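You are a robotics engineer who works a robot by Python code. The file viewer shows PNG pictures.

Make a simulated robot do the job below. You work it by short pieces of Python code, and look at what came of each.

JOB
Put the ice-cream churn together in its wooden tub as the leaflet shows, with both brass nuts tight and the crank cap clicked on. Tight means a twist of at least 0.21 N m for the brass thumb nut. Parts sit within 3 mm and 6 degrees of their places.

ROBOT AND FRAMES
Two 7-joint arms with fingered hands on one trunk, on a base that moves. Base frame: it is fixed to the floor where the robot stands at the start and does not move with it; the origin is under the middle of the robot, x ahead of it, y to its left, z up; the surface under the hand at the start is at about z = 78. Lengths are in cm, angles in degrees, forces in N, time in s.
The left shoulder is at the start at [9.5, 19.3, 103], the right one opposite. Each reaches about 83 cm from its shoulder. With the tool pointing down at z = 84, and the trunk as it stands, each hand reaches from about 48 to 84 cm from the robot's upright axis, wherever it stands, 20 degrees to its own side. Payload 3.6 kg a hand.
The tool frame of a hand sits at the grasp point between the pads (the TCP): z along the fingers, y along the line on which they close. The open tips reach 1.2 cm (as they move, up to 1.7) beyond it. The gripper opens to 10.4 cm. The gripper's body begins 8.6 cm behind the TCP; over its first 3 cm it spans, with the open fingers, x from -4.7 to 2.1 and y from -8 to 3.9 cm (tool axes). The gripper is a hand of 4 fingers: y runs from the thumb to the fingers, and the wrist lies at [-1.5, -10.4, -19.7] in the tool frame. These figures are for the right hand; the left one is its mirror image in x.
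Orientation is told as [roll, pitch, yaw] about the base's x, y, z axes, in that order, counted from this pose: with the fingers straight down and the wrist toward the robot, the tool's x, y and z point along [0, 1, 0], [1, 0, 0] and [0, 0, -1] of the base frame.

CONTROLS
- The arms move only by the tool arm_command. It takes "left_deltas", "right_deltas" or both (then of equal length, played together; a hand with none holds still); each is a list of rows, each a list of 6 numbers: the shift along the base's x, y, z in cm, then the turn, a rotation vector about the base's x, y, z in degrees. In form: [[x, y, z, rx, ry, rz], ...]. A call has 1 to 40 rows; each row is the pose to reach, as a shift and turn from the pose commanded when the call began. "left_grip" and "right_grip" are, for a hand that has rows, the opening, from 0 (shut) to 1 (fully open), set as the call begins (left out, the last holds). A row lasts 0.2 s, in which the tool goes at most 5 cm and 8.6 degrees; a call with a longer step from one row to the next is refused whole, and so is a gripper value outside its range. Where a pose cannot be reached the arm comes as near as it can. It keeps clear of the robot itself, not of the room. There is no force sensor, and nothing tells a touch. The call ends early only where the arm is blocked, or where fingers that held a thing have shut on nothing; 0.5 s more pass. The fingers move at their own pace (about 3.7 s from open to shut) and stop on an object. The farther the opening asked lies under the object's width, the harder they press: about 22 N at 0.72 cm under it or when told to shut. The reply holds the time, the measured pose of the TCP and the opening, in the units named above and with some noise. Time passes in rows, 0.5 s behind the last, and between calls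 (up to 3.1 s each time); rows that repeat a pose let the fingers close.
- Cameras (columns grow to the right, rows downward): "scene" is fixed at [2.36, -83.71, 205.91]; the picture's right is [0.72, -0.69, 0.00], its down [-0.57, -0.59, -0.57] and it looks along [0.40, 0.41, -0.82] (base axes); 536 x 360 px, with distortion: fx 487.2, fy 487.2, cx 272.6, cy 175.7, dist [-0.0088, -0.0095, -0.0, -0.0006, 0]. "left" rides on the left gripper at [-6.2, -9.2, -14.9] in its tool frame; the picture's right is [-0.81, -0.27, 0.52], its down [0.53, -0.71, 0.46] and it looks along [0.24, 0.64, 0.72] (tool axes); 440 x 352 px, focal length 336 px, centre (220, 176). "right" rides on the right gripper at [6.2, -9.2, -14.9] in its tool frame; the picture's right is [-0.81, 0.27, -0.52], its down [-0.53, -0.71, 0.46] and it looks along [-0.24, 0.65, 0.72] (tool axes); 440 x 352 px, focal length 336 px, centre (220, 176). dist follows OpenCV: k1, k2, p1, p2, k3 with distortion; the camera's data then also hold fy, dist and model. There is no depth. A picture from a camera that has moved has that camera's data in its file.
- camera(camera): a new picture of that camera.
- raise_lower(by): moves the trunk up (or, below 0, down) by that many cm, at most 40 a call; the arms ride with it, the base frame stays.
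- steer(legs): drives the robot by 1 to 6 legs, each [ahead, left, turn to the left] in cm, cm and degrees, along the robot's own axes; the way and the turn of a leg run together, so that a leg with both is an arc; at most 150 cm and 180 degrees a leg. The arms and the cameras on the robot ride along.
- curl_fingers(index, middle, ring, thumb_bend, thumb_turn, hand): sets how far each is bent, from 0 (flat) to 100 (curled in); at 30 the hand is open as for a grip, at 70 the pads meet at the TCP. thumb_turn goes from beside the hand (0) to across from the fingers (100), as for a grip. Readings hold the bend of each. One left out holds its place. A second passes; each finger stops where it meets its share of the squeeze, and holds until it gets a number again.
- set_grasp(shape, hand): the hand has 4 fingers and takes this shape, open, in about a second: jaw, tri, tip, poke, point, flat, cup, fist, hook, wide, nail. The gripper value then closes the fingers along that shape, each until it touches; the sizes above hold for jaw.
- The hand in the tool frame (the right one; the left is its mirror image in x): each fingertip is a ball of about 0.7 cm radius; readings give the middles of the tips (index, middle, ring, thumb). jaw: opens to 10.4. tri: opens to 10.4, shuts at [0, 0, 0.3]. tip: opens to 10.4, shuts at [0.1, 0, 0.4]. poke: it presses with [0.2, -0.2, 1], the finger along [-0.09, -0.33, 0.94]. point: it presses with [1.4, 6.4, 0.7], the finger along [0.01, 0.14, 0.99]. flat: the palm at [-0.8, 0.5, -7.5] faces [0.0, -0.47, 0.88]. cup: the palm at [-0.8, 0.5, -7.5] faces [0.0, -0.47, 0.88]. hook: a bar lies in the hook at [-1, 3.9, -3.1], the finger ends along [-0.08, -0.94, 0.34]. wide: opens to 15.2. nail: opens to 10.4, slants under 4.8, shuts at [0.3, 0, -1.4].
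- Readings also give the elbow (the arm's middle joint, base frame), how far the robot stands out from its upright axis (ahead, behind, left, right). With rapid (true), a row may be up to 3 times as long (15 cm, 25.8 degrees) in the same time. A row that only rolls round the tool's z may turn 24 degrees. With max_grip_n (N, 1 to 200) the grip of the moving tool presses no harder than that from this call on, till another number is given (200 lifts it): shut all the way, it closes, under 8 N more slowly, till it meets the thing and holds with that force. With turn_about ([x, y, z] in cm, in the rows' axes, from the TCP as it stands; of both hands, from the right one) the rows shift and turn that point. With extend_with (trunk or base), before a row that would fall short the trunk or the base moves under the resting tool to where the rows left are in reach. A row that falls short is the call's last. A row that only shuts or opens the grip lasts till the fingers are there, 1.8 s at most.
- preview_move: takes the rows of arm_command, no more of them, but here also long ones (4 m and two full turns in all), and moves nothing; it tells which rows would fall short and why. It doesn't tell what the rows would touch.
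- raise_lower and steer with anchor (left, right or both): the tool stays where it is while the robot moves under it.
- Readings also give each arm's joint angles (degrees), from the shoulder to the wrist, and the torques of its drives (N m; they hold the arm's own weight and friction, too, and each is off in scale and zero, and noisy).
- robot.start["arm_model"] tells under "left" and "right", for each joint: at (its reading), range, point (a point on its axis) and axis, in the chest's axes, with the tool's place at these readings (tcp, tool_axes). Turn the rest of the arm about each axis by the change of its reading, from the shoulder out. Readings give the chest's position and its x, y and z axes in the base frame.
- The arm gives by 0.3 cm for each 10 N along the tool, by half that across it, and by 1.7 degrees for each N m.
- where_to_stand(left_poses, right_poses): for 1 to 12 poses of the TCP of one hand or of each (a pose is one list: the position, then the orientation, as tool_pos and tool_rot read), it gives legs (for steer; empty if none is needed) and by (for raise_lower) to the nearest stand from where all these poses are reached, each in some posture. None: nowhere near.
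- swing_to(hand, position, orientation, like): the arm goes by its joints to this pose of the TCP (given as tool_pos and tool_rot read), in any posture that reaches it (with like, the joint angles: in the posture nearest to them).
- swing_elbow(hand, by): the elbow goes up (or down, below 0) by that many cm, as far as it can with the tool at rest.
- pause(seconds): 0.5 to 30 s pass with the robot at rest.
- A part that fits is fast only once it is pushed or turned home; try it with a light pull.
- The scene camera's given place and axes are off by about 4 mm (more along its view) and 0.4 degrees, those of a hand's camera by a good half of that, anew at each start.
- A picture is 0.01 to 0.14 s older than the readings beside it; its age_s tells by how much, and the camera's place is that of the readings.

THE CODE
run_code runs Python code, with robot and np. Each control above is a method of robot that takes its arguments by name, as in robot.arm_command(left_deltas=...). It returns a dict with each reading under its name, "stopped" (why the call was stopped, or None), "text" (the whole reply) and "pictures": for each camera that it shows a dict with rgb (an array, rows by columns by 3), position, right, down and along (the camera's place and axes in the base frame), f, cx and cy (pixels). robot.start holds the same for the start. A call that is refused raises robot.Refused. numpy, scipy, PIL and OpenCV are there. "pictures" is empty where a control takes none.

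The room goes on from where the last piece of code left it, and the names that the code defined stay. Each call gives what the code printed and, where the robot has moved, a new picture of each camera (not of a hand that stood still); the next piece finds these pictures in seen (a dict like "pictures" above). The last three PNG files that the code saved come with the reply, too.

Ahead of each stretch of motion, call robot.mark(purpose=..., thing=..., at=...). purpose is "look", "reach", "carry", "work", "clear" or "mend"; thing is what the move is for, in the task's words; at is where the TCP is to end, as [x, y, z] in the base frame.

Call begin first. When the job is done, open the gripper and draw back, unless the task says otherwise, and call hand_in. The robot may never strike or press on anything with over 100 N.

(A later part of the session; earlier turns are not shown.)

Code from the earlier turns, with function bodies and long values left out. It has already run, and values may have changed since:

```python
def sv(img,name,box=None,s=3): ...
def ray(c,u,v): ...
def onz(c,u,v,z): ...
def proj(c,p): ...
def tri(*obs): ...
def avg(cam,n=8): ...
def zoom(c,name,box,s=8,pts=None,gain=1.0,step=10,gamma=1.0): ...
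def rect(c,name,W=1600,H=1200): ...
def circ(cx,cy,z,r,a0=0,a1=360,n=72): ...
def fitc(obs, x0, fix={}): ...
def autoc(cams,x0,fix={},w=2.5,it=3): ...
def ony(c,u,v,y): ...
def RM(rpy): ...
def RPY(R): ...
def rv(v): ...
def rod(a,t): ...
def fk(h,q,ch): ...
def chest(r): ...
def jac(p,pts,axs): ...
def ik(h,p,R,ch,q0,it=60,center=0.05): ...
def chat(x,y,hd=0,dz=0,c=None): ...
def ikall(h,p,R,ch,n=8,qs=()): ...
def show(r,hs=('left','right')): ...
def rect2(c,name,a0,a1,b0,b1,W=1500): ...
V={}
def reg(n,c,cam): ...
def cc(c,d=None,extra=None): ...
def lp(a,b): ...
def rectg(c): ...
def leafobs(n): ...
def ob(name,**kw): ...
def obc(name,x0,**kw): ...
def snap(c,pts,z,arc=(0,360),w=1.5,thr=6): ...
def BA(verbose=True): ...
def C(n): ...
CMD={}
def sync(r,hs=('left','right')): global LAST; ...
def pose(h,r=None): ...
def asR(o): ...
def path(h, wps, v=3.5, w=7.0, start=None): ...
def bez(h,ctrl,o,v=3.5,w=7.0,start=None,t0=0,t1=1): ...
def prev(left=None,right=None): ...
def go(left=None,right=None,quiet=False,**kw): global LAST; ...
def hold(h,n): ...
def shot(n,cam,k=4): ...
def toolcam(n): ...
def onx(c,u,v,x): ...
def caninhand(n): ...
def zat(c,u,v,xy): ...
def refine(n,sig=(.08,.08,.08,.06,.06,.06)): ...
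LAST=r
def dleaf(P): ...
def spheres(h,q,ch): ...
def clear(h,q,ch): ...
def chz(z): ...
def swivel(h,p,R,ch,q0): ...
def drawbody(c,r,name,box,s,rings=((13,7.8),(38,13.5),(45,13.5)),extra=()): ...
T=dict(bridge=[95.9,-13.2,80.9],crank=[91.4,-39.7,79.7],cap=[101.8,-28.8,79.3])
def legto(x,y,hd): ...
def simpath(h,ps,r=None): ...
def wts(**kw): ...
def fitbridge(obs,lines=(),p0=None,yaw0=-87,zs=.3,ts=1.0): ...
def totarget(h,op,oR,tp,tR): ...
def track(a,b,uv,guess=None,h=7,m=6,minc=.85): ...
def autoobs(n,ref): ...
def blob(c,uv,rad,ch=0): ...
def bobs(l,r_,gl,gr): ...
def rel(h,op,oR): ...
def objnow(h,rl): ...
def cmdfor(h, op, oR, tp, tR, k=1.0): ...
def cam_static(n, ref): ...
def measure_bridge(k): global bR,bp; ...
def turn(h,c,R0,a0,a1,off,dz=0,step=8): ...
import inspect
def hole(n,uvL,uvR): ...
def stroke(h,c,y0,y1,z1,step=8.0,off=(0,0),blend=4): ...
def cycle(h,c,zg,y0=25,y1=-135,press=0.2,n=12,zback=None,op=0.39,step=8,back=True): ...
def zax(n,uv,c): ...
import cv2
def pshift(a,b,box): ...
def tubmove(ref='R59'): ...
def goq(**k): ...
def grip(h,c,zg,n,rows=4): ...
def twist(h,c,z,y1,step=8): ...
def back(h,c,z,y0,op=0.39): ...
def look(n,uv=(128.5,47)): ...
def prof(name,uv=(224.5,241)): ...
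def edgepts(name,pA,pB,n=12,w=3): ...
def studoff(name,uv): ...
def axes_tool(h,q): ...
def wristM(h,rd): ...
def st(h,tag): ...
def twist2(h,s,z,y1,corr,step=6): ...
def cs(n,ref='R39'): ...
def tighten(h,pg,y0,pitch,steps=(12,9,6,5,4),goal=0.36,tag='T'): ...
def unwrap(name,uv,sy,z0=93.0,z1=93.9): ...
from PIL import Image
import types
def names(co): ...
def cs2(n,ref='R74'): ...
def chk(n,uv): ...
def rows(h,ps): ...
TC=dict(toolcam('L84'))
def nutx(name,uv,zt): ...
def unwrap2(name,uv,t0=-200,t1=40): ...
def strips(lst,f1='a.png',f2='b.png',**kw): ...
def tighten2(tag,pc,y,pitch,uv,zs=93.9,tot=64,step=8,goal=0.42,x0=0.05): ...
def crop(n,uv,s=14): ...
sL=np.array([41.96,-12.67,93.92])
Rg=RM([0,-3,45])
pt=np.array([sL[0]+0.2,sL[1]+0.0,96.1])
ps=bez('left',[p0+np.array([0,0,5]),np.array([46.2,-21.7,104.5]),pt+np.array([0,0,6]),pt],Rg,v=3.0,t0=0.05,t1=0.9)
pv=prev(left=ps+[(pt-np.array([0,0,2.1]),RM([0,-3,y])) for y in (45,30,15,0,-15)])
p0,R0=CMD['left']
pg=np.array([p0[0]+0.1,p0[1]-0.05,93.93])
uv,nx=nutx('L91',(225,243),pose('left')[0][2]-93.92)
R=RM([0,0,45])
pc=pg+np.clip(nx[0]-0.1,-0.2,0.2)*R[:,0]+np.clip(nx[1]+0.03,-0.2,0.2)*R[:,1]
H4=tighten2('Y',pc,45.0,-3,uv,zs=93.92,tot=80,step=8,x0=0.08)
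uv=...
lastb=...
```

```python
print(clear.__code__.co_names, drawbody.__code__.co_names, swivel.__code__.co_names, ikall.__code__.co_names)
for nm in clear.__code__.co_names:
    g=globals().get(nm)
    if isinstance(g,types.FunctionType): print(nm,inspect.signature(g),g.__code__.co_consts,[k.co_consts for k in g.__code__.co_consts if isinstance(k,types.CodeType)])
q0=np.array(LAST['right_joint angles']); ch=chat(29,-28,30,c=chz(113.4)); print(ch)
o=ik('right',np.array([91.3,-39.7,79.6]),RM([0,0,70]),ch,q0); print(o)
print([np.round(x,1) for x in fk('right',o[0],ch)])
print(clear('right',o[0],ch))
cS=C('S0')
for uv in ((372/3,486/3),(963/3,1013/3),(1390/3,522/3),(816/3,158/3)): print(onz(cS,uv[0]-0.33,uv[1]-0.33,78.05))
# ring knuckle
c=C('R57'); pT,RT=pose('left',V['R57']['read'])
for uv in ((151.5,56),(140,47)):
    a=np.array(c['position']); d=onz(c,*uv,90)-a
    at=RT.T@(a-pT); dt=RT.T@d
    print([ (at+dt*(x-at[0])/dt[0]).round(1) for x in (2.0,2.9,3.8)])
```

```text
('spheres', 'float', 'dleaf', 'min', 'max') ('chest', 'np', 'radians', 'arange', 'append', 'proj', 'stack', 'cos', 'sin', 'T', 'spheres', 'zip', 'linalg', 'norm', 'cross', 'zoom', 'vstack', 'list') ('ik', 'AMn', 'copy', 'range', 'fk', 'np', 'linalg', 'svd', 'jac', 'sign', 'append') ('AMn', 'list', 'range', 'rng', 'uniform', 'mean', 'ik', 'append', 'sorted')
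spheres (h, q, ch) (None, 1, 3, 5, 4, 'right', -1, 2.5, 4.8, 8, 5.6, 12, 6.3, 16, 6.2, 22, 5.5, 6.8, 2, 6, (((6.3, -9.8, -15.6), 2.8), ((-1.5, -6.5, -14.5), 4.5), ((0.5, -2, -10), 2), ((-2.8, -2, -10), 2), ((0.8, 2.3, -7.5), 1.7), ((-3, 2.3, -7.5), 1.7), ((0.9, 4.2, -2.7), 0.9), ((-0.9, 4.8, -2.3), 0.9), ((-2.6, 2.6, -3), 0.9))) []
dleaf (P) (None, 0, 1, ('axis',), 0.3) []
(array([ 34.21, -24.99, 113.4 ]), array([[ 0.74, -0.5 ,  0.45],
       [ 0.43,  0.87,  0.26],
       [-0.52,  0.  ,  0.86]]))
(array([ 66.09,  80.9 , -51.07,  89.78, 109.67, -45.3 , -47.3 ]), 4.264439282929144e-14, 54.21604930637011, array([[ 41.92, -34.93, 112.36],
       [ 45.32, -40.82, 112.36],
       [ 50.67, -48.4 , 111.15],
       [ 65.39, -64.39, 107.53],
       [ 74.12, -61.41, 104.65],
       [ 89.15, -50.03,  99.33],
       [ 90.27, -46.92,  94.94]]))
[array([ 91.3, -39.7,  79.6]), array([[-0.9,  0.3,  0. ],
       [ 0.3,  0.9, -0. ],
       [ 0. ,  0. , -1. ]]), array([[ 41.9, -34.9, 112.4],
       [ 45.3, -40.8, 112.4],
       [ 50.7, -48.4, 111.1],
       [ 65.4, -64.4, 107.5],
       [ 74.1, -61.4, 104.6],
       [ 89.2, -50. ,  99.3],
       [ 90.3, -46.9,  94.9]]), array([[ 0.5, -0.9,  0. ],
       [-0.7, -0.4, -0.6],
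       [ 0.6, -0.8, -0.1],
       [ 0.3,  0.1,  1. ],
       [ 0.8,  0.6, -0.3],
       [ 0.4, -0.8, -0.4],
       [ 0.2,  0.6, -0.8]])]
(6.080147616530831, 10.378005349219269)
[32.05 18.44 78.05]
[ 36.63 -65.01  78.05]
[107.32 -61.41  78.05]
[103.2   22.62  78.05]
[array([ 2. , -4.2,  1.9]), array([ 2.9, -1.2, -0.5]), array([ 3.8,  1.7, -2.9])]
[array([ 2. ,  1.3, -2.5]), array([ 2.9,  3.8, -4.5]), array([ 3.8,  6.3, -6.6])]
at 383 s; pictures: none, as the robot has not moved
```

```python
import time
def torso_clear(ch):
    p,R=ch; s=np.linspace(10,46,19); r=np.interp(s,[0,13,38,46],[7.8,7.8,13.5,13.5]); a=np.radians(np.arange(0,360,8))
    P=np.concatenate([p+(R@np.stack([ri*np.cos(a),ri*np.sin(a),-si+0*a])).T for si,ri in zip(s,r)])
    xe=32.05+(18.44-P[:,1])*0.0549
    dt=np.hypot(np.maximum(xe-P[:,0],0),np.maximum(np.maximum(P[:,2]-78.05,73-P[:,2]),0)).min()
    dtub=np.hypot(np.maximum(np.hypot(P[:,0]-46.2,P[:,1]+21.7)-9.1,0),np.maximum(P[:,2]-91.1,0)).min()
    dn=np.hypot(np.maximum(np.hypot(P[:,0]-42,P[:,1]+12.7)-2.4,0),np.maximum(P[:,2]-94,0)).min()
    return round(dt,1),round(min(dtub,dn),1)
def legs(x,y): return round(min(np.hypot(x-37.5,y-15.7),np.hypot(x-41,y+61)),1)
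print('earlier stand',torso_clear(chat(28.47,-12.81,-32.9,c=chz(113.4))))
q0=np.array(LAST['right_joint angles'])
t0=time.time()
for x,y,hd in ((24,-28,30),(26,-28,30),(28,-28,30),(26,-30,20),(26,-30,40),(24,-32,30),(22,-34,30),(26,-32,30),(22,-32,40)):
    ch=chat(x,y,hd,c=chz(113.4))
    o=ik('right',np.array([91.3,-39.7,79.6]),RM([0,0,107]),ch,np.array([66,81,-51,90,110,-45,-47.]))
    print((x,y,hd),'err %.2f marg %.0f'%(o[1],o[2]),o[0].round(),np.round(clear('right',o[0],ch),1),torso_clear(ch),legs(x,y))
print(time.time()-t0)
sw=swivel('right',np.array([91.3,-39.7,79.6]),RM([0,0,107]),ch,o[0]); print(type(sw),len(sw),sw[0],time.time()-t0)
```

```text
earlier stand (np.float64(3.5), np.float64(5.9))
(24, -28, 30) err 0.00 marg 28 [ 88.  56. -52.  45. 108. -87. -96.] [4.9 6.8] (np.float64(9.6), np.float64(9.8)) 37.1
(26, -28, 30) err 0.00 marg 31 [ 82.  61. -49.  56. 109. -84. -91.] [6.4 6.6] (np.float64(7.7), np.float64(8.0)) 36.2
(28, -28, 30) err 0.00 marg 34 [ 76.  65. -46.  65. 110. -81. -88.] [7.6 6.4] (np.float64(5.8), np.float64(6.2)) 35.5
(26, -30, 20) err 0.00 marg 29 [ 95.  43. -58.  46. 104. -86. -91.] [6.1 6.6] (np.float64(8.5), np.float64(8.7)) 34.4
(26, -30, 40) err 0.00 marg 37 [ 61.  74. -35.  64. 117. -78. -91.] [7.3 6.6] (np.float64(6.7), np.float64(8.6)) 34.4
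(24, -32, 30) err 0.00 marg 30 [ 89.  53. -52.  48. 106. -85. -91.] [6.4 6.6] (np.float64(9.8), np.float64(11.2)) 33.6
(22, -34, 30) err 0.00 marg 28 [ 95.  46. -54.  35. 103. -87. -95.] [5.  6.8] (np.float64(11.9), np.float64(13.7)) 33.0
(26, -32, 30) err 0.00 marg 33 [ 83.  58. -50.  58. 107. -82. -86.] [7.8 6.4] (np.float64(7.9), np.float64(9.5)) 32.6
(22, -32, 40) err 0.00 marg 30 [ 79.  64. -44.  46. 110. -85. -95.] [5.3 6.7] (np.float64(10.7), np.float64(12.8)) 34.7
0.14461803436279297
<class 'list'> 28 [ 78.58  63.85 -42.41  46.07 109.1  -85.65 -94.87] 0.19538092613220215
at 383 s; pictures: none, as the robot has not moved
```

```python
def cropz(n,uv,w,s,g=0.7):
    im=cv2.getRectSubPix(np.asarray(V[n]['rgb'],np.float32),(w,w),(float(uv[0]),float(uv[1])))
    return 255*(np.clip(cv2.resize(im,(s,s),interpolation=cv2.INTER_CUBIC),0,255)/255)**g
def mosaic(lst,f,cols=3,s=450,g=0.7):
    ims=[cropz(n,uv,w,s,g) for n,uv,w in lst]
    while len(ims)%cols: ims.append(ims[0]*0)
    Image.fromarray(np.vstack([np.hstack(ims[i:i+cols]) for i in range(0,len(ims),cols)]).astype(np.uint8)).save(f)
crm=np.array([93.8,-38.9,80.3]); capP=np.array([101.8,-28.8,78.9])
L1=[];L2=[]
for n in ('R4','R5','R33','L33','L34','L35','L36','L37','S92'):
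    for P,LL,w in ((crm,L1,11),(capP,L2,5)):
        c=C(n); uv=proj(c,P); d=(P-np.array(c['position']))@np.array(c['along'])
        if d>0 and 0<uv[0]<V[n]['rgb'].shape[1] and 0<uv[1]<V[n]['rgb'].shape[0]: LL.append((n,uv,int(w*c['f']/d)))
print([(n,uv.round(),w) for n,uv,w in L1]);print([(n,uv.round(),w) for n,uv,w in L2])
mosaic(L1,'a.png');mosaic(L2,'b.png',g=0.55)
mosaic([('L86',(290,65),100),('L86',(390,50),100),('L81',(380,142),120)],'c.png',g=1)
```

```text
[('R4', array([146.,  49.]), 94), ('R5', array([169.,   5.]), 105), ('R33', array([196., 106.]), 57), ('L33', array([273.,  70.]), 90), ('L36', array([235.,   2.]), 109), ('L37', array([257., 233.]), 66), ('S92', array([382., 153.]), 33)]
[('R33', array([185.,  62.]), 23), ('L33', array([228., 165.]), 42), ('L34', array([167., 105.]), 54), ('L35', array([167., 104.]), 54), ('L36', array([179., 115.]), 52), ('L37', array([238., 314.]), 32), ('S92', array([373., 125.]), 14)]
at 383 s; pictures: a.png, b.png, c.png
```

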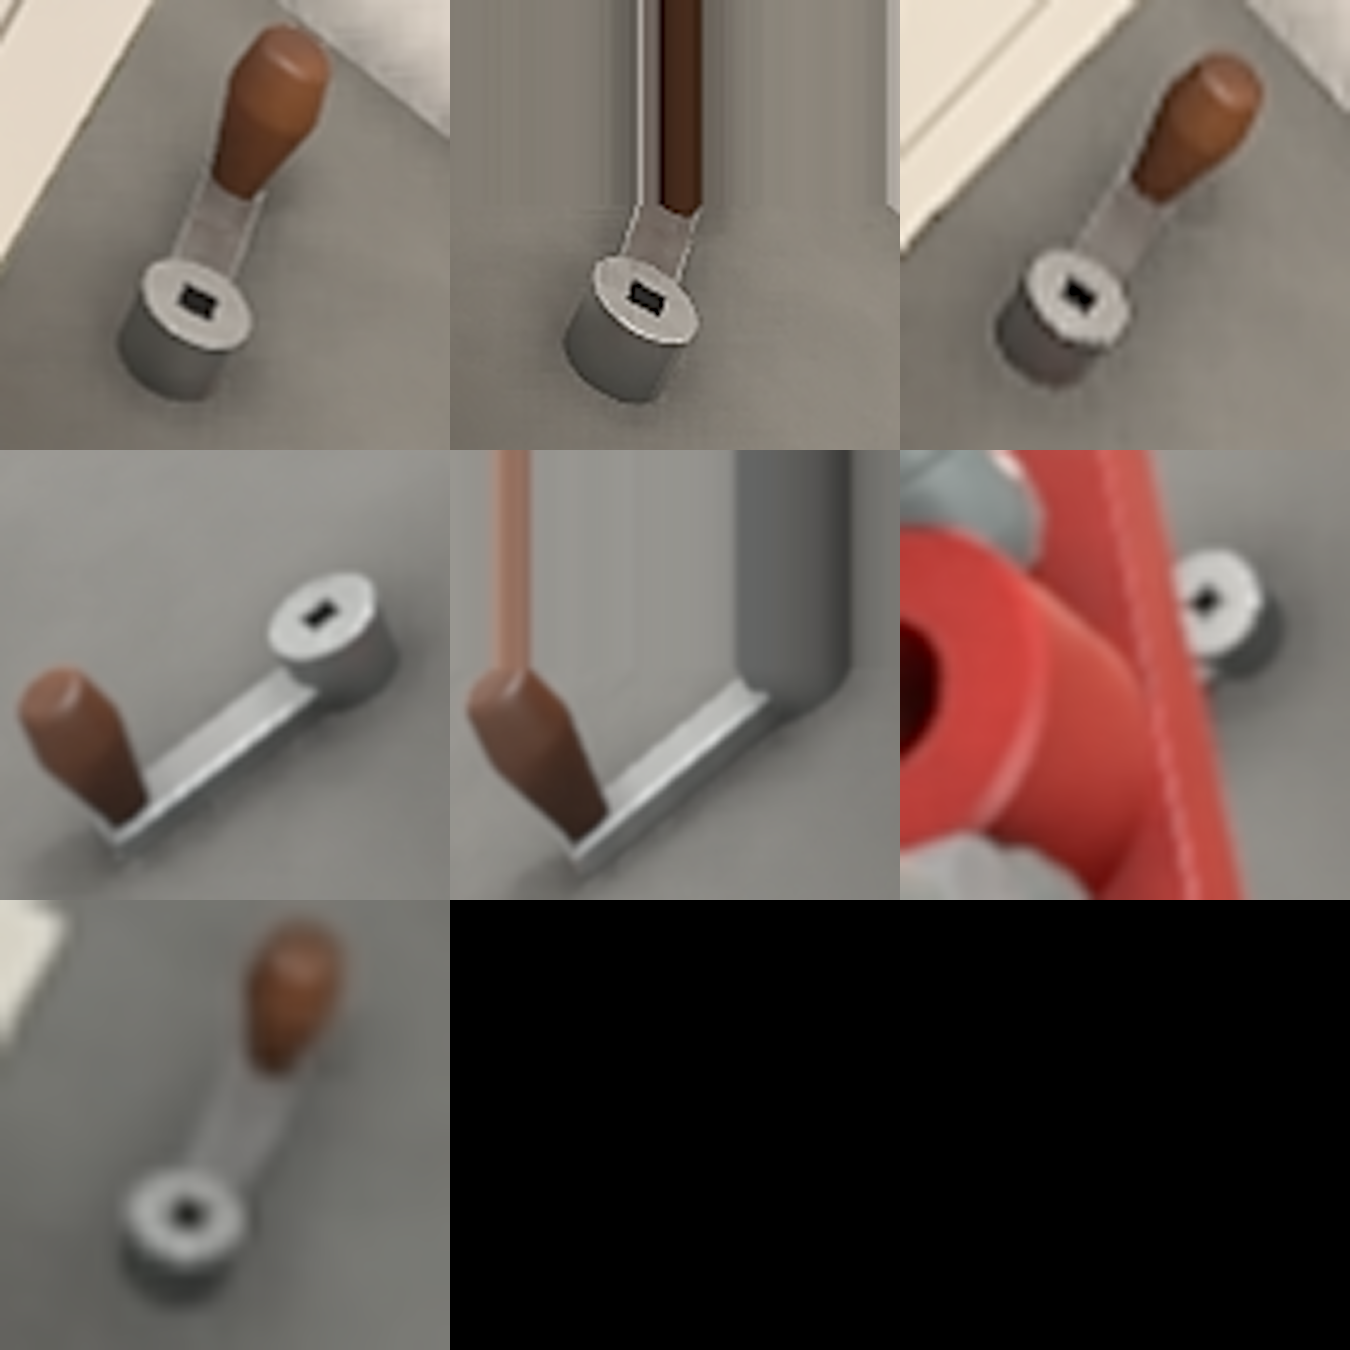

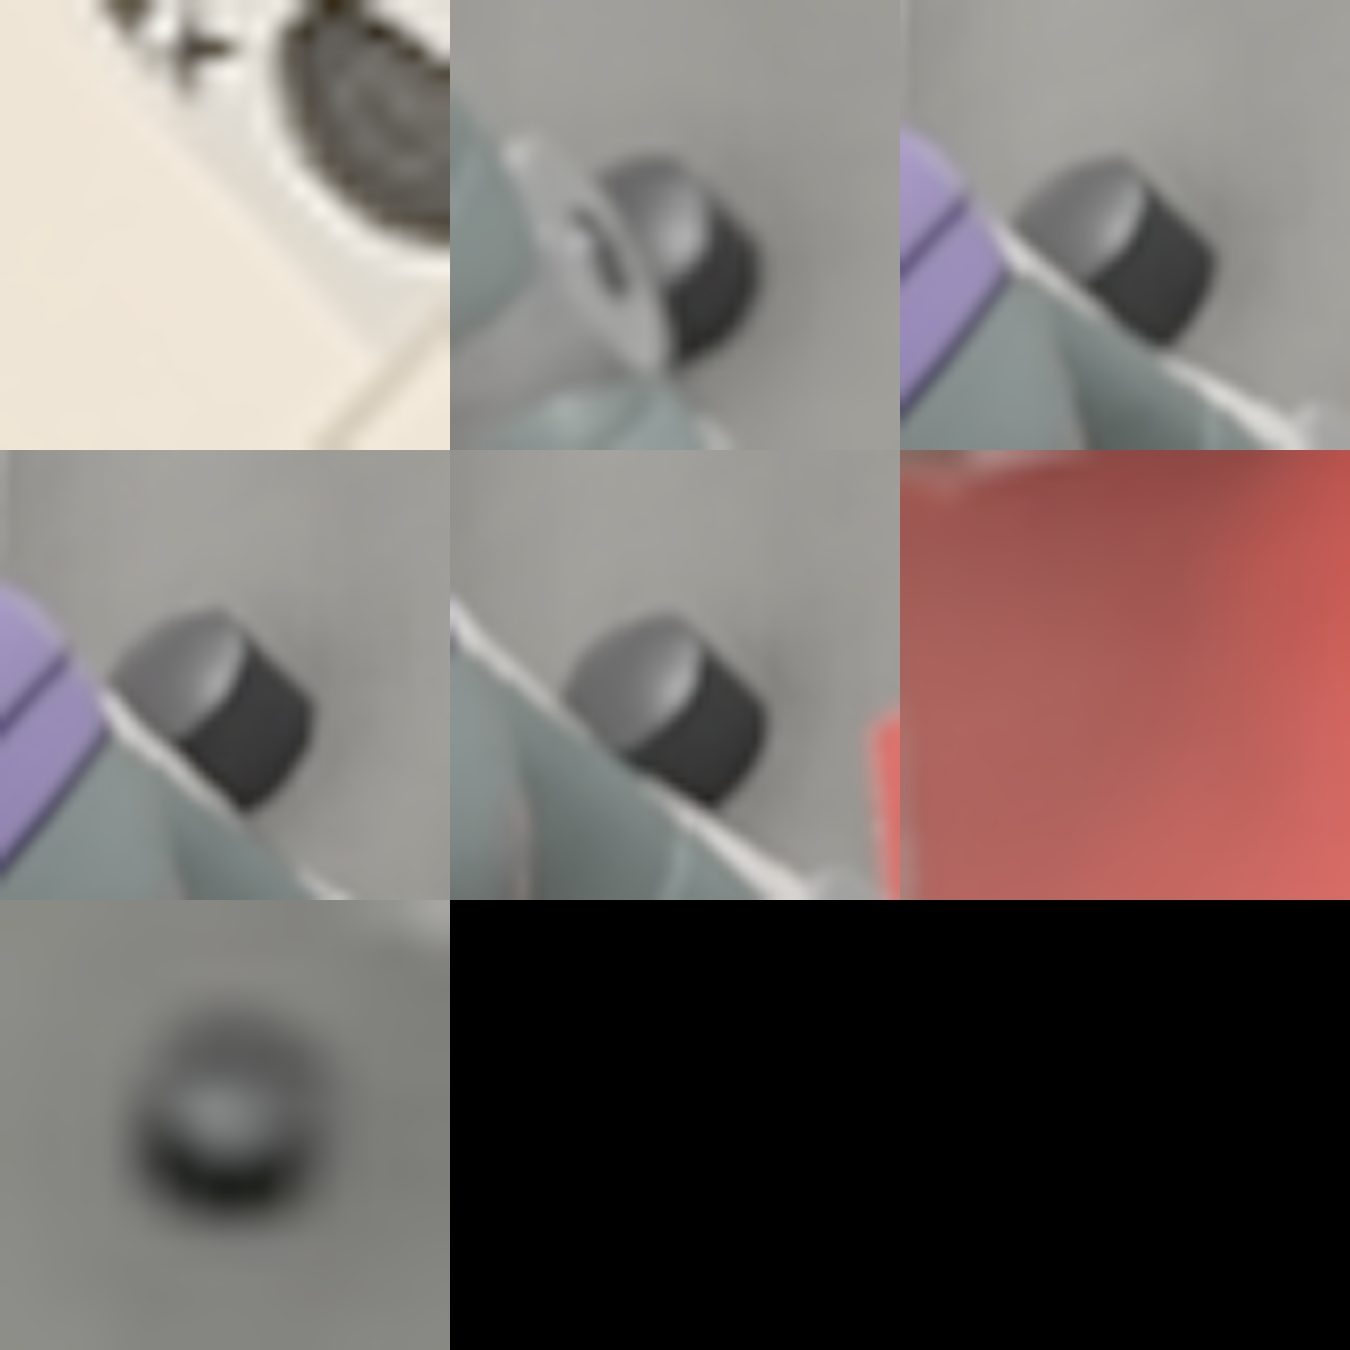

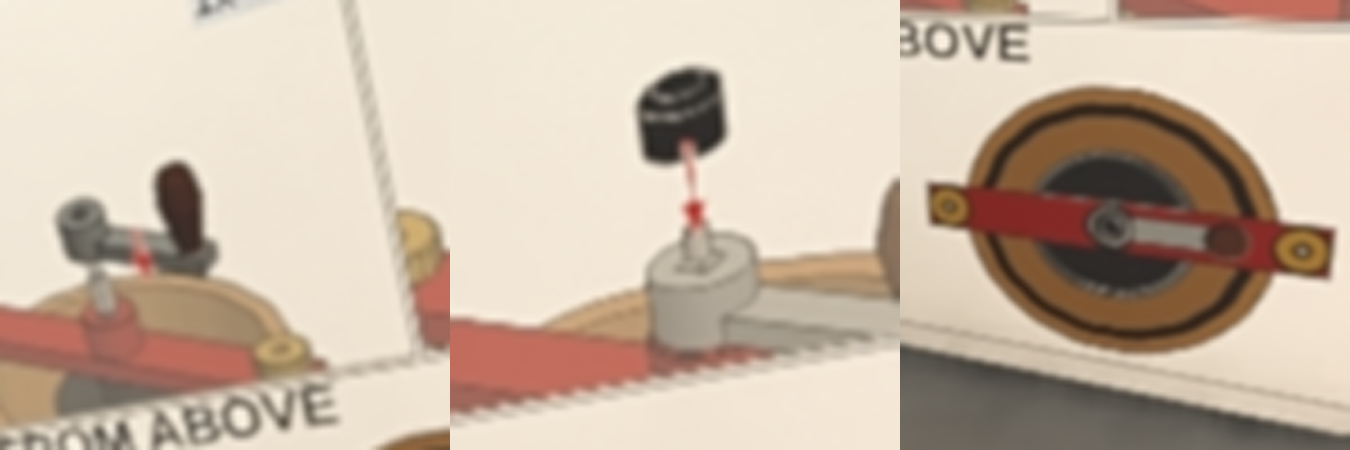

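```python
capT=np.array([101.8,-28.8,79.35]); res=[]; t0=time.time()
for cz in (108,113.4,119):
  for hd in (20,35,50):
    for y in (-24,-29,-33):
        x=36
        while True:
            ch=chat(x,y,hd,c=chz(cz)); tc=torso_clear(ch)
            if tc[0]>=2.5 and tc[1]>=3 and legs(x,y)>=29: break
            x-=0.5
        for psi in (30,45,60,75):
            for roll in (0,-8,-16):
                R=rv([0,roll,0])@RM([0,0,psi])
                o=ik('right',capT,R,ch,np.array([80,60,-50,60,107,-60,-60.]))
                if o[1]<0.05:
                    cl=clear('right',o[0],ch); res.append((cz,x,y,hd,psi,roll,round(cl[0],1),round(cl[1],1),round(o[2]),round(o[0][3])))
print(time.time()-t0)
for roll in (0,-8,-16):
    for psi in (30,45,60,75):
        rr=sorted([r_ for r_ in res if r_[5]==roll and r_[4]==psi],key=lambda r_:-r_[6])[:3]; print(rr)
```

```text
5.203883409500122
[(108, 30.0, -33, 35, 30, 0, 4.1, -1.0, 54, 90), (108, 31.0, -33, 20, 30, 0, 4.0, -1.0, 53, 79), (113.4, 31.0, -33, 35, 30, 0, 3.3, -1.0, 58, 86)]
[(108, 30.0, -33, 35, 45, 0, 5.3, -0.8, 59, 85), (108, 31.0, -33, 20, 45, 0, 5.1, -0.8, 57, 74), (113.4, 31.0, -33, 35, 45, 0, 4.4, -0.8, 63, 81)]
[(108, 30.0, -33, 35, 60, 0, 6.3, -0.9, 59, 77), (108, 31.0, -33, 20, 60, 0, 6.0, -0.9, 55, 66), (113.4, 31.0, -33, 35, 60, 0, 5.4, -0.9, 66, 73)]
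[(108, 30.0, -33, 35, 75, 0, 5.5, -0.7, 51, 68), (113.4, 31.0, -33, 35, 75, 0, 4.9, -0.7, 56, 64), (108, 28.5, -33, 50, 75, 0, 4.5, -0.7, 53, 71)]
[(108, 31.0, -33, 20, 30, -8, 3.5, -0.6, 56, 87), (108, 30.0, -33, 35, 30, -8, 3.4, -0.6, 48, 96), (113.4, 32.5, -33, 20, 30, -8, 2.7, -0.6, 60, 84)]
[(108, 31.0, -33, 20, 45, -8, 4.7, -0.1, 62, 82), (108, 30.0, -33, 35, 45, -8, 4.5, -0.1, 52, 92), (113.4, 32.5, -33, 20, 45, -8, 4.0, -0.1, 65, 79)]
[(108, 30.0, -33, 35, 60, -8, 5.9, 0.2, 58, 86), (108, 31.0, -33, 20, 60, -8, 5.8, 0.2, 62, 76), (113.4, 31.0, -33, 35, 60, -8, 5.1, 0.2, 62, 82)]
[(108, 30.0, -33, 35, 75, -8, 6.6, 0.4, 60, 77), (108, 31.0, -33, 20, 75, -8, 6.3, 0.4, 56, 67), (113.4, 31.0, -33, 35, 75, -8, 5.7, 0.4, 66, 74)]
[(108, 31.0, -33, 20, 30, -16, 2.9, -0.2, 52, 92), (108, 30.0, -33, 35, 30, -16, 2.7, -0.2, 42, 102), (113.4, 32.5, -33, 20, 30, -16, 2.1, -0.2, 55, 89)]
[(108, 31.0, -33, 20, 45, -16, 4.0, 0.3, 55, 89), (108, 30.0, -33, 35, 45, -16, 3.8, 0.3, 46, 98), (113.4, 32.5, -33, 20, 45, -16, 3.3, 0.3, 58, 86)]
[(108, 31.0, -33, 20, 60, -16, 5.2, 1.1, 61, 83), (108, 30.0, -33, 35, 60, -16, 5.0, 1.1, 51, 93), (113.4, 32.5, -33, 20, 60, -16, 4.5, 1.1, 64, 80)]
[(108, 30.0, -33, 35, 75, -16, 6.2, 1.4, 58, 86), (108, 31.0, -33, 20, 75, -16, 6.1, 1.4, 63, 76), (113.4, 32.5, -33, 20, 75, -16, 5.4, 1.4, 64, 73)]
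at 383 s; pictures: none, as the robot has not moved
```

```python
sh=np.array([46.15,-21.85,96.3]); LL=[]
for n in V:
    if n[0] in 'LRYXWUT' and V[n].get('read') and V[n]['read'].get('clock',0)>244:
        c=C(n); uv=proj(c,sh); d=(sh-np.array(c['position']))@np.array(c['along'])
        if d>0 and 20<uv[0]<425 and 15<uv[1]<337 and (V[n]['cam']=='right' or uv[0]>265 or uv[1]>310): LL.append((n,uv,int(4.6*c['f']/d)))
print([(n,uv.round(),w) for n,uv,w in LL])
mosaic(LL[:16],'a.png',cols=4,s=350,g=0.9)
zoom(V['L92'],'b.png',(345,85,415,155),14)
```

```text
[('L71', array([342., 109.]), 84), ('R71', array([126.,  98.]), 43), ('L74', array([ 94., 327.]), 76), ('L75', array([ 78., 332.]), 80), ('L76', array([ 76., 329.]), 80), ('L77', array([ 64., 327.]), 82), ('L78', array([ 67., 316.]), 79), ('U1', array([ 57., 322.]), 83), ('W2', array([ 57., 325.]), 83), ('X3', array([ 58., 333.]), 84), ('Y1', array([416., 143.]), 121), ('Y2', array([398., 123.]), 113), ('Y3', array([378., 106.]), 106), ('Y4', array([364.,  86.]), 99), ('L92', array([372., 119.]), 88)]
at 383 s; pictures: a.png, b.png
```

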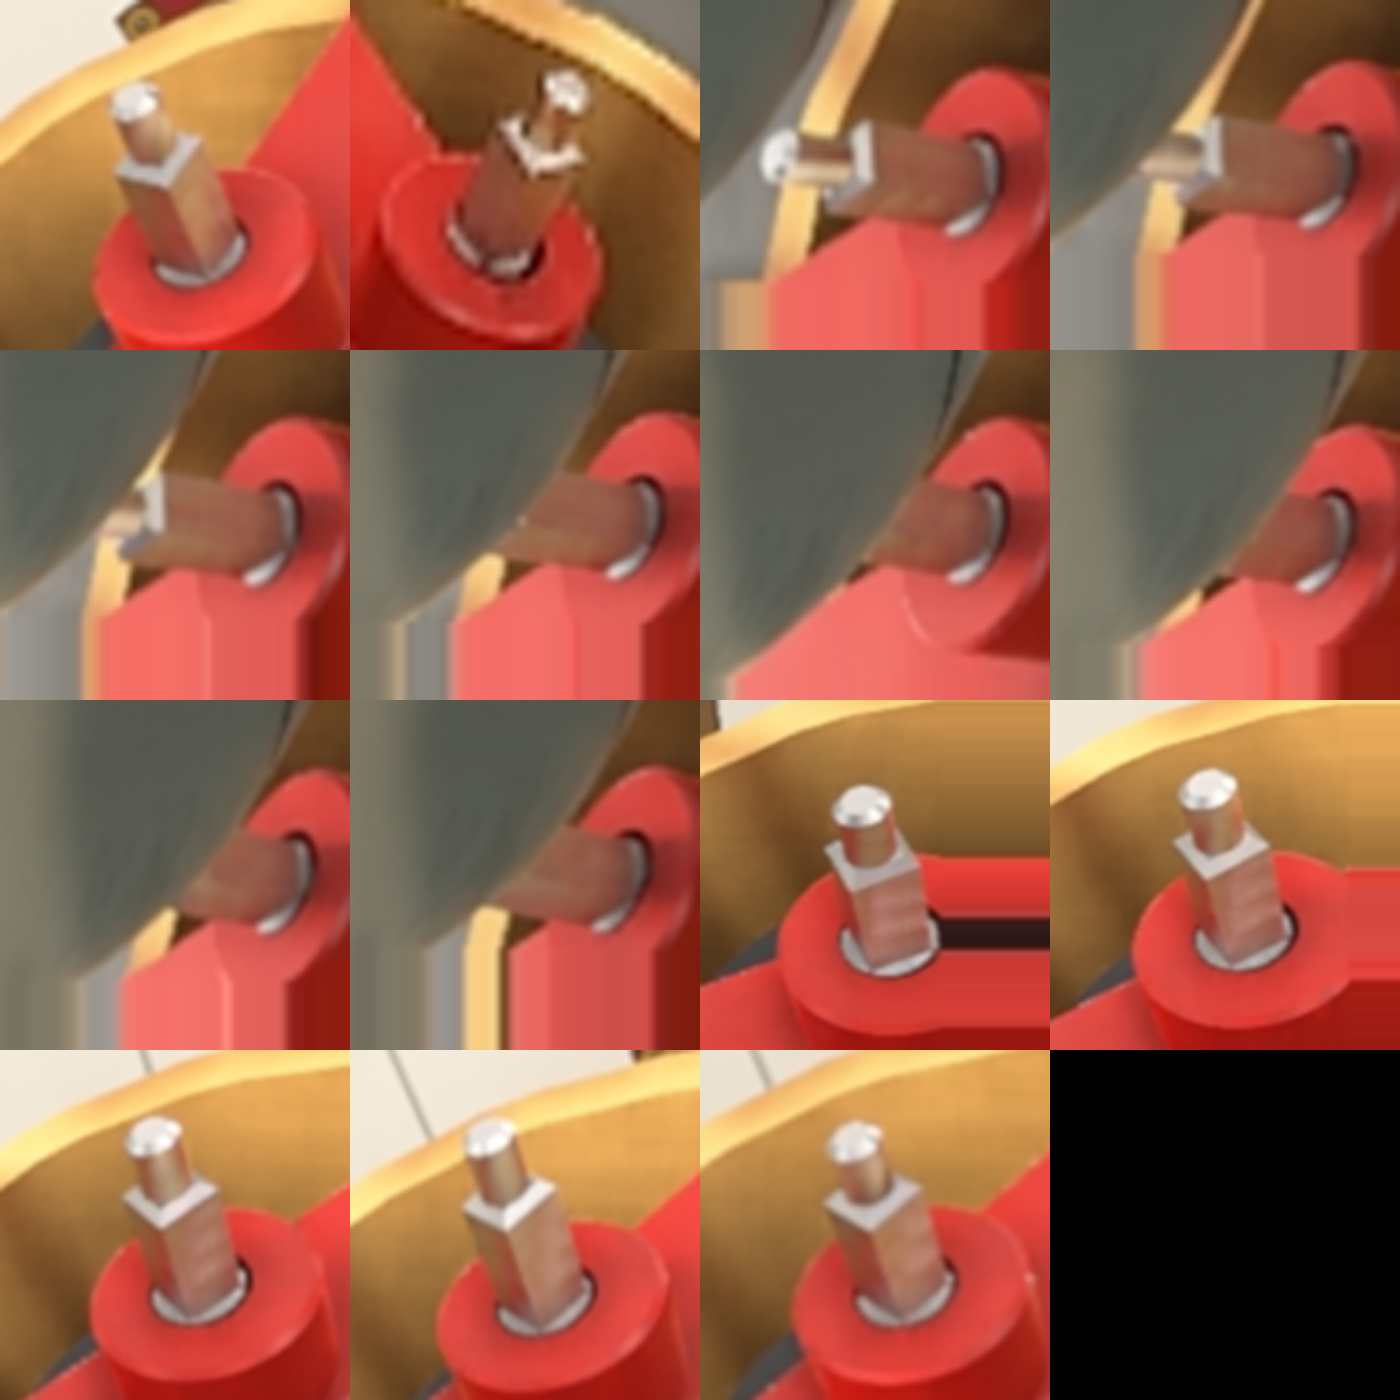

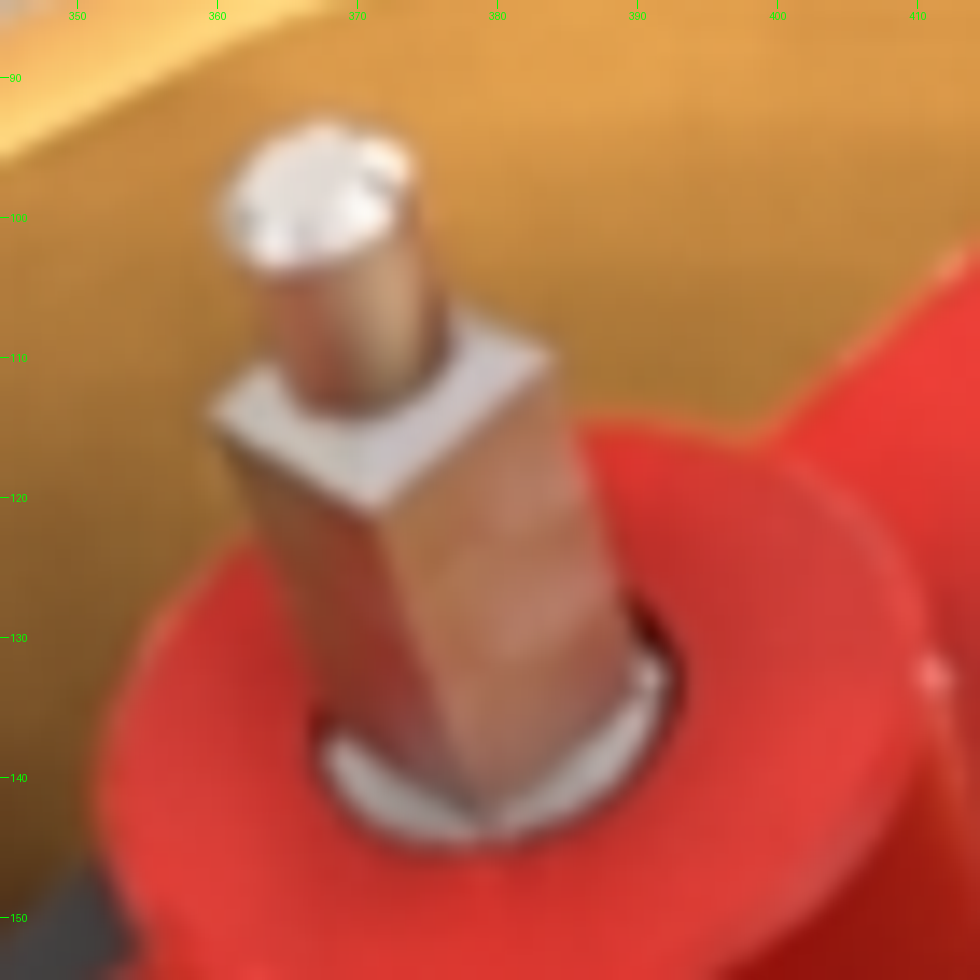

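```python
c=C('L92')
for z in (96.4,96.6):
    A_,B_,C_=[onz(c,*uv,z) for uv in ((358.7,113.9),(371.2,121.7),(384.6,109.8))]
    az=lambda d:round(float(np.degrees(np.arctan2(d[1],d[0]))),1)
    print(z,(A_+C_)/2,np.linalg.norm(A_-B_).round(2),np.linalg.norm(C_-B_).round(2),az(A_-B_),az(C_-B_),az(C_-A_)+45,'B',B_,'bottom corner',onz(c,379.3,143.3,94.55))
print('pin top',onz(c,366.8,97.6,97.8),onz(c,366.8,97.6,97.6))
# bar direction in same picture
e=edgepts('L92',(275,226),(345,169),w=3); Pe=np.array([onz(c,*p,92.7) for p in e]); print('bar',az(np.polyfit(np.arange(12),Pe,1)[0]))
zoom(V['R4'],'a.png',(122,45,162,90),20)
zoom(V['L33'],'b.png',(272,40,314,82),20)
```

```text
96.4 [ 46.56 -21.97  96.4 ] 0.92 0.89 24.1 -64.3 -66.1 B [ 45.95 -21.75  96.4 ] bottom corner [ 45.85 -21.76  94.55]
96.6 [ 46.38 -21.95  96.6 ] 0.91 0.87 24.1 -64.3 -66.1 B [ 45.78 -21.74  96.6 ] bottom corner [ 45.85 -21.76  94.55]
pin top [ 46.3  -21.96  97.8 ] [ 46.49 -21.98  97.6 ]
bar -67.8
at 383 s; pictures: a.png, b.png
```

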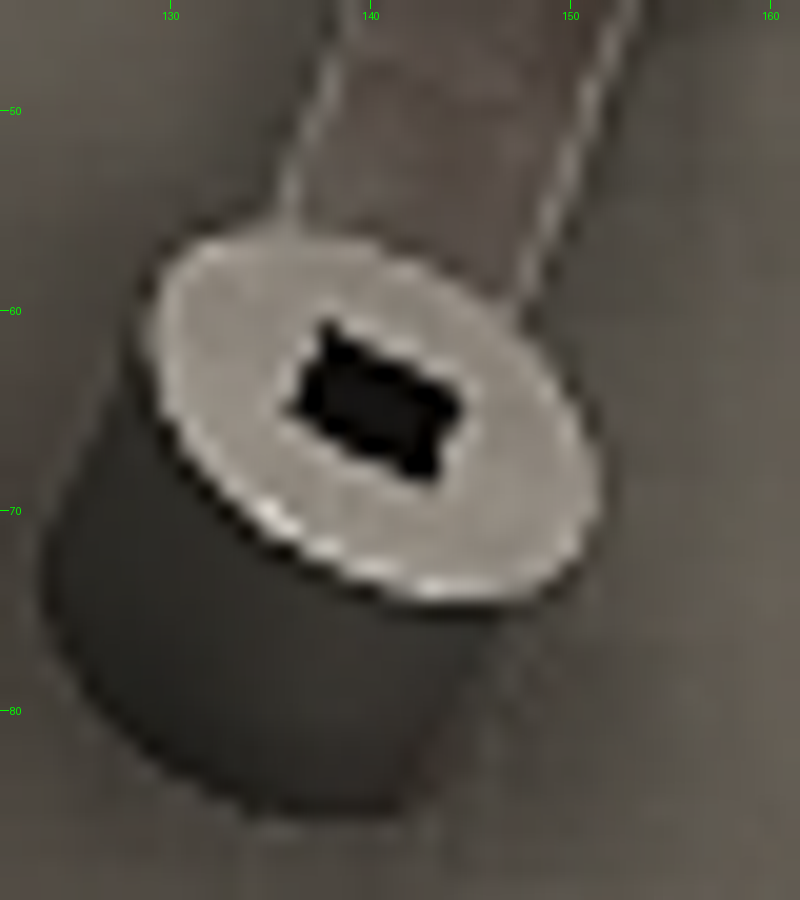

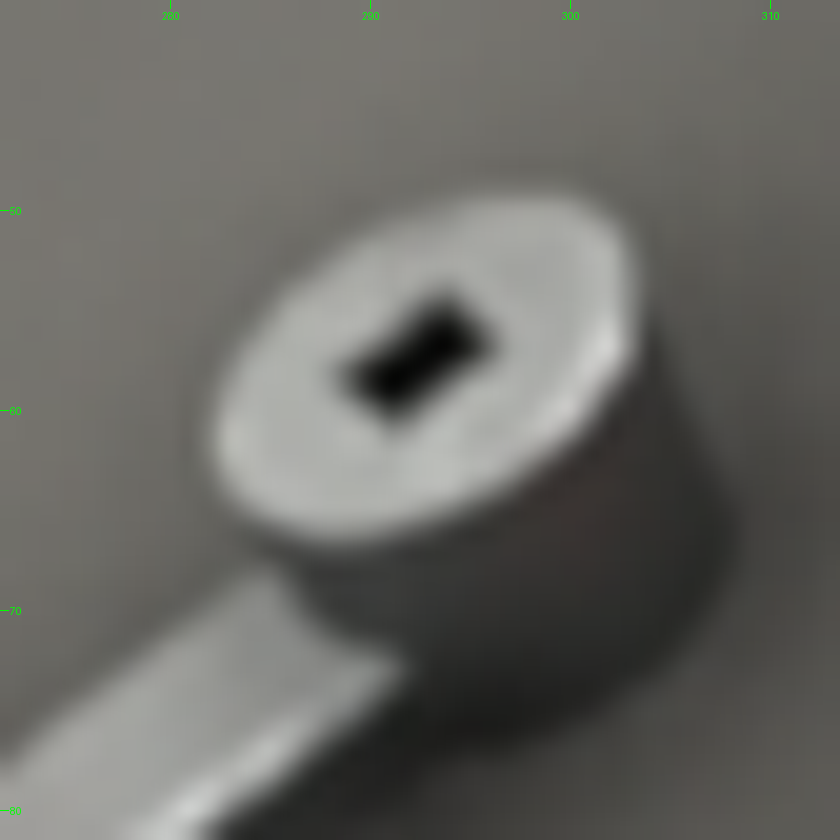

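```python
c=C('R4')
Q=[onz(c,*uv,80.0) for uv in ((135.5,65.1),(137.7,60.3),(145.0,64.1),(143.1,69.1))]
print([np.linalg.norm(Q[i]-Q[(i+1)%4]).round(2) for i in range(4)],[az(Q[(i+1)%4]-Q[i]) for i in range(4)],np.mean(Q,0))
print(az(onz(c,138.8,45,78.95)-onz(c,135.8,55,78.95)),az(onz(c,153,45,78.95)-onz(c,147.5,59.5,78.95)))
def relpose(b,p,yaw):
    Rz=rv([0,0,b[2]]); return np.array([b[0],b[1],0])+Rz@np.array(p,float),RM([0,0,yaw+b[2]])
bA=(0.9,-42.9,25); bC=(26,-32,25); bK=(31.5,-33,30); b0=LAST['robot x, y, heading']
def camat(p,R,tc):
    c=dict(tc); c['position']=p+R@np.array(tc['position'])
    for k in ('right','down','along'): c[k]=R@np.array(tc[k])
    return c
SH=np.array([46.3,-21.9,96.55]); ud=np.array([np.cos(np.radians(-65)),np.sin(np.radians(-65)),0])
for rel_,yw in (((44,17,103),-50),((48,17,102),-60),((52,17,102),-70),((46,15,102),-45),((55,16,102),-80)):
    p,R=relpose(bA,rel_,yw); c=camat(p,R,TC)
    print(rel_,yw,p.round(1),c['position'].round(1),[proj(c,X).round() for X in (SH,SH+[0,0,4],SH+5.5*ud+[0,0,7.5])],np.linalg.norm(c['position']-SH).round())
    for b in (b0,bC,bK):
        p,R=relpose(b,rel_,yw); ch=chat(*b,c=chz(113.4)); o=ik('left',p,R,ch,np.array(LAST['left_joint angles']))
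        print('    ',p.round(1),o[0].round(),round(o[2]),np.round(clear('left',o[0],ch),1))
```

```text
[np.float64(0.9), np.float64(0.88), np.float64(0.91), np.float64(0.9)] [14.9, -72.2, -163.5, 106.8] [ 91.35 -39.71  80.  ]
20.1 16.4
(44, 17, 103) -50 [ 33.6  -8.9 103. ] [ 22.7 -10.6 118. ] [array([262.,  82.]), array([242.,  52.]), array([242., -27.])] 34.0
     [ 42.3  -4.3 103. ] [127.  70. -75. 125.  99. -69.   7.] 19 [25.1 57.2]
     [ 58.7   2.  103. ] [127.  70. -75. 125.  99. -69.   7.] 19 [ 9.8 40.4]
     [ 61.1   3.7 103. ] [127.  70. -75. 125.  99. -69.   7.] 19 [ 8.2 37.8]
(48, 17, 102) -60 [ 37.2  -7.2 102. ] [ 26.2  -7.  117. ] [array([266.,  79.]), array([245.,  47.]), array([235., -32.])] 32.0
     [ 46.3  -4.3 102. ] [126.  64. -78. 112. 105. -68. -11.] 32 [21.5 53.3]
     [ 62.3   3.7 102. ] [126.  64. -78. 112. 105. -68. -11.] 32 [ 6.7 36.8]
     [ 64.6   5.7 102. ] [126.  64. -78. 112. 105. -68. -11.] 32 [ 5.9 34.4]
(52, 17, 102) -70 [ 40.8  -5.5 102. ] [ 30.   -3.4 117. ] [array([276.,  75.]), array([256.,  42.]), array([235., -32.])] 32.0
     [ 50.3  -4.3 102. ] [124.  57. -77.  98. 111. -72. -29.] 43 [18.3 49.5]
     [ 65.9   5.4 102. ] [124.  57. -77.  98. 111. -72. -29.] 43 [ 4.5 33. ]
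     [ 68.    7.7 102. ] [124.  57. -77.  98. 111. -72. -29.] 43 [ 5.2 30.8]
(46, 15, 102) -45 [ 36.3  -9.9 102. ] [ 25.6 -12.6 117. ] [array([285.,  86.]), array([266.,  52.]), array([272., -38.])] 31.0
     [ 44.3  -6.3 102. ] [127.  65. -77. 124.  92. -68.  16.] 20 [22.7 55.4]
     [ 61.4   1.  102. ] [127.  65. -77. 124.  92. -68.  16.] 20 [ 6.9 37.7]
     [ 63.8   3.  102. ] [127.  65. -77. 124.  92. -68.  16.] 20 [ 5.4 35. ]
(55, 16, 102) -80 [ 44.   -5.2 102. ] [ 33.7  -1.2 117. ] [array([277.,  78.]), array([258.,  45.]), array([226., -24.])] 32.0
     [ 53.3  -5.3 102. ] [123.  48. -76.  84. 115. -78. -43.] 37 [16.1 45.1]
     [ 69.1   5.7 102. ] [123.  48. -76.  84. 115. -78. -43.] 37 [ 2.5 29.9]
     [ 71.1   8.4 102. ] [123.  48. -76.  84. 115. -78. -43.] 37 [ 4.2 27.6]
at 383 s; pictures: none, as the robot has not moved
```

```python
def relpose(b,p,yaw,pitch=0):
    Rz=rv([0,0,b[2]]); return np.array([b[0],b[1],0])+Rz@np.array(p,float),RM([0,pitch,yaw+b[2]])
for rel_,yw,pt_ in (((47,15,104),-55,-10),((48,14,104),-55,-12),((47,14,103),-50,-15)):
    p,R=relpose(bA,rel_,yw,pt_); c=camat(p,R,TC)
    print(rel_,yw,p.round(1),c['position'].round(1),[proj(c,X).round() for X in (SH-[0,0,2],SH,SH+[0,0,4],SH+5.5*ud+[0,0,7.5])],np.linalg.norm(c['position']-SH).round())
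    for b in (bC,bK):
        p,R=relpose(b,rel_,yw,pt_); ch=chat(*b,c=chz(113.4)); o=ik('left',p,R,ch,np.array(LAST['left_joint angles']))
        print('    ',p.round(1),o[0].round(),round(o[2]),np.round(clear('left',o[0],ch),1))
    # distance to right hand at the shaft
    ch=chat(*bA,c=chz(113.4)); p,R=relpose(bA,rel_,yw,pt_); ql=ik('left',p,R,ch,np.array(LAST['left_joint angles']))[0]
    for psi in (25,60,-10):
        o=ik('right',SH+[0,0,1.5],RM([0,0,psi]),ch,np.array(LAST['right_joint angles']))
        Pl,rl_=spheres('left',ql,ch); Pr,rr_=spheres('right',o[0],ch)
        print('      psi',psi,o[0].round(),round(o[2]),'gap',(np.linalg.norm(np.array(Pl)[:,None]-np.array(Pr)[None],axis=2)-np.array(rl_)[:,None]-np.array(rr_)[None]).min().round(1))
# right pre-position
Rz=rv([0,0,-bC[2]]); relR=Rz@np.array([91.3-bC[0],-42-bC[1],111.5]); print(relR)
pR,RR=relpose(b0,relR,107-bC[2]); print(pR,RPY(RR))
pL,RL=relpose(b0,(47,15,104),-55,-10)
psL=bez('left',[CMD['left'][0]+np.array([0,0,5]),pL],RL); psR=bez('right',[pR],RR)
print(len(psL),len(psR),prev(left=psL,right=psR).split('\n')[0])
print(legto(*bC))
```

```text
(47, 15, 104) -55 [ 37.2  -9.4 104. ] [ 24.1  -9.  117.2] [array([300., 144.]), array([292., 131.]), array([272., 101.]), array([269.,  30.])] 33.0
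     [ 62.3   1.5 104. ] [125.  69. -76. 121. 102. -57.  -3.] 23 [ 8.  37.4]
     [ 64.7   3.5 104. ] [125.  69. -76. 121. 102. -57.  -3.] 23 [ 6.4 34.7]
      psi 25 [133.  26. -93. 116.  64. -88.  91.] 27 gap 5.8
      psi 60 [116.  34. -74. 116.  66. -78.  46.] 28 gap 7.7
      psi -10 [ 145.   12. -106.  106.   80.  -96.  125.] 19 gap -0.6
(48, 14, 104) -55 [ 38.5  -9.9 104. ] [ 25.   -9.3 116.8] [array([311., 156.]), array([302., 142.]), array([282., 111.]), array([279.,  39.])] 32.0
     [ 63.6   1.  104. ] [125.  68. -77. 120. 101. -55.  -2.] 24 [ 7.  36.2]
     [ 66.1   3.1 104. ] [125.  68. -77. 120. 101. -55.  -2.] 24 [ 5.3 33.5]
      psi 25 [133.  26. -93. 116.  64. -88.  91.] 27 gap 5.8
      psi 60 [116.  34. -74. 116.  66. -78.  46.] 28 gap 6.6
      psi -10 [ 145.   12. -106.  106.   80.  -96.  125.] 19 gap -0.8
(47, 14, 103) -50 [ 37.6 -10.3 103. ] [ 23.5 -10.6 115.1] [array([314., 154.]), array([305., 139.]), array([284., 107.]), array([286.,  34.])] 32.0
     [ 62.7   0.6 103. ] [124.  72. -79. 126.  94. -49.   7.] 18 [ 7.5 37.1]
     [ 65.2   2.6 103. ] [124.  72. -79. 126.  94. -49.   7.] 18 [ 5.7 34.4]
      psi 25 [133.  26. -93. 116.  64. -88.  91.] 27 gap 5.4
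      psi 60 [116.  34. -74. 116.  66. -78.  46.] 28 gap 7.0
      psi -10 [ 145.   12. -106.  106.   80.  -96.  125.] 19 gap -0.5
[ 54.96 -36.66 111.5 ]
[ 53.33 -57.98 111.5 ] [ 0.   0.  82.1]
11 5 every row is in reach
[24.92513547014258, -16.473341181413026, 24.9]
at 383 s; pictures: scene
```

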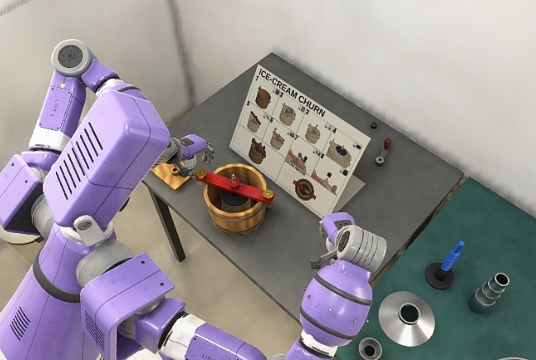

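```python
pL,RL=relpose(b0,(47,16.5,104.5),-57,-10)
psL=bez('left',[CMD['left'][0]+np.array([0,0,5]),pL],RL); psR=bez('right',[pR],RR,v=1.1,w=3.2)
n=max(len(psL),len(psR)); psL+=[psL[-1]]*(n-len(psL)); psR+=[psR[-1]]*(n-len(psR))
robot.mark(purpose="reach",thing="crank",at=[91.3,-39.7,79.6])
go(left=psL,right=psR,right_grip=0.45,quiet=True)
r=robot.steer(legs=[[float(v) for v in legto(*bC)]]); sync(r); show(r)
shot('R93','right'); sv(V['R93']['rgb'],'a.png')
```

```text
err left [-0.31 -0.01 -0.04] [-0. -0.  0.] open 4.45
  err right [-0.11 -0.08 -0.07] [0.23 0.17 0.  ] open 4.69
t 388.7 stopped None base [26.38, -32.31, 24.9] chest [32.11, -29.68, 113.48] [0.7777, 0.3557, -0.5184]
  left [62.1, 2.47, 104.5] [0.0, -10.0, -32.1] open 4.45 q [144.8, 72.3, -98.3, 119.0, 111.8, -52.7, -11.7] 
     tq [8.61, -3.15, 9.91, -1.98, 0.23, 0.48, 0.05] elbow [23.76, 19.32, 116.87] 
     tips [[-0.87, 2.92, 0.39], [0.9, 2.89, 0.42], [2.5, -0.72, -5.61], [0.09, -2.96, 0.21]] [53.0, 53.0, 95.0, 51.0, 100.0]
  right [91.72, -42.35, 111.3] [0.1, -0.1, 106.9] open 4.69 q [129.2, 46.2, -54.8, 43.2, 103.2, -115.3, -71.0] 
     tq [15.01, -2.39, 4.24, 2.54, 0.6, 0.16, 0.06] elbow [71.07, -56.07, 117.48] 
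     tips [[0.85, 3.1, 0.38], [-0.95, 3.0, 0.46], [-2.51, -0.72, -5.49], [0.0, -3.11, 0.34]] [52.0, 52.0, 95.0, 51.0, 100.0]
at 389 s; pictures: scene, right, left, a.png
```

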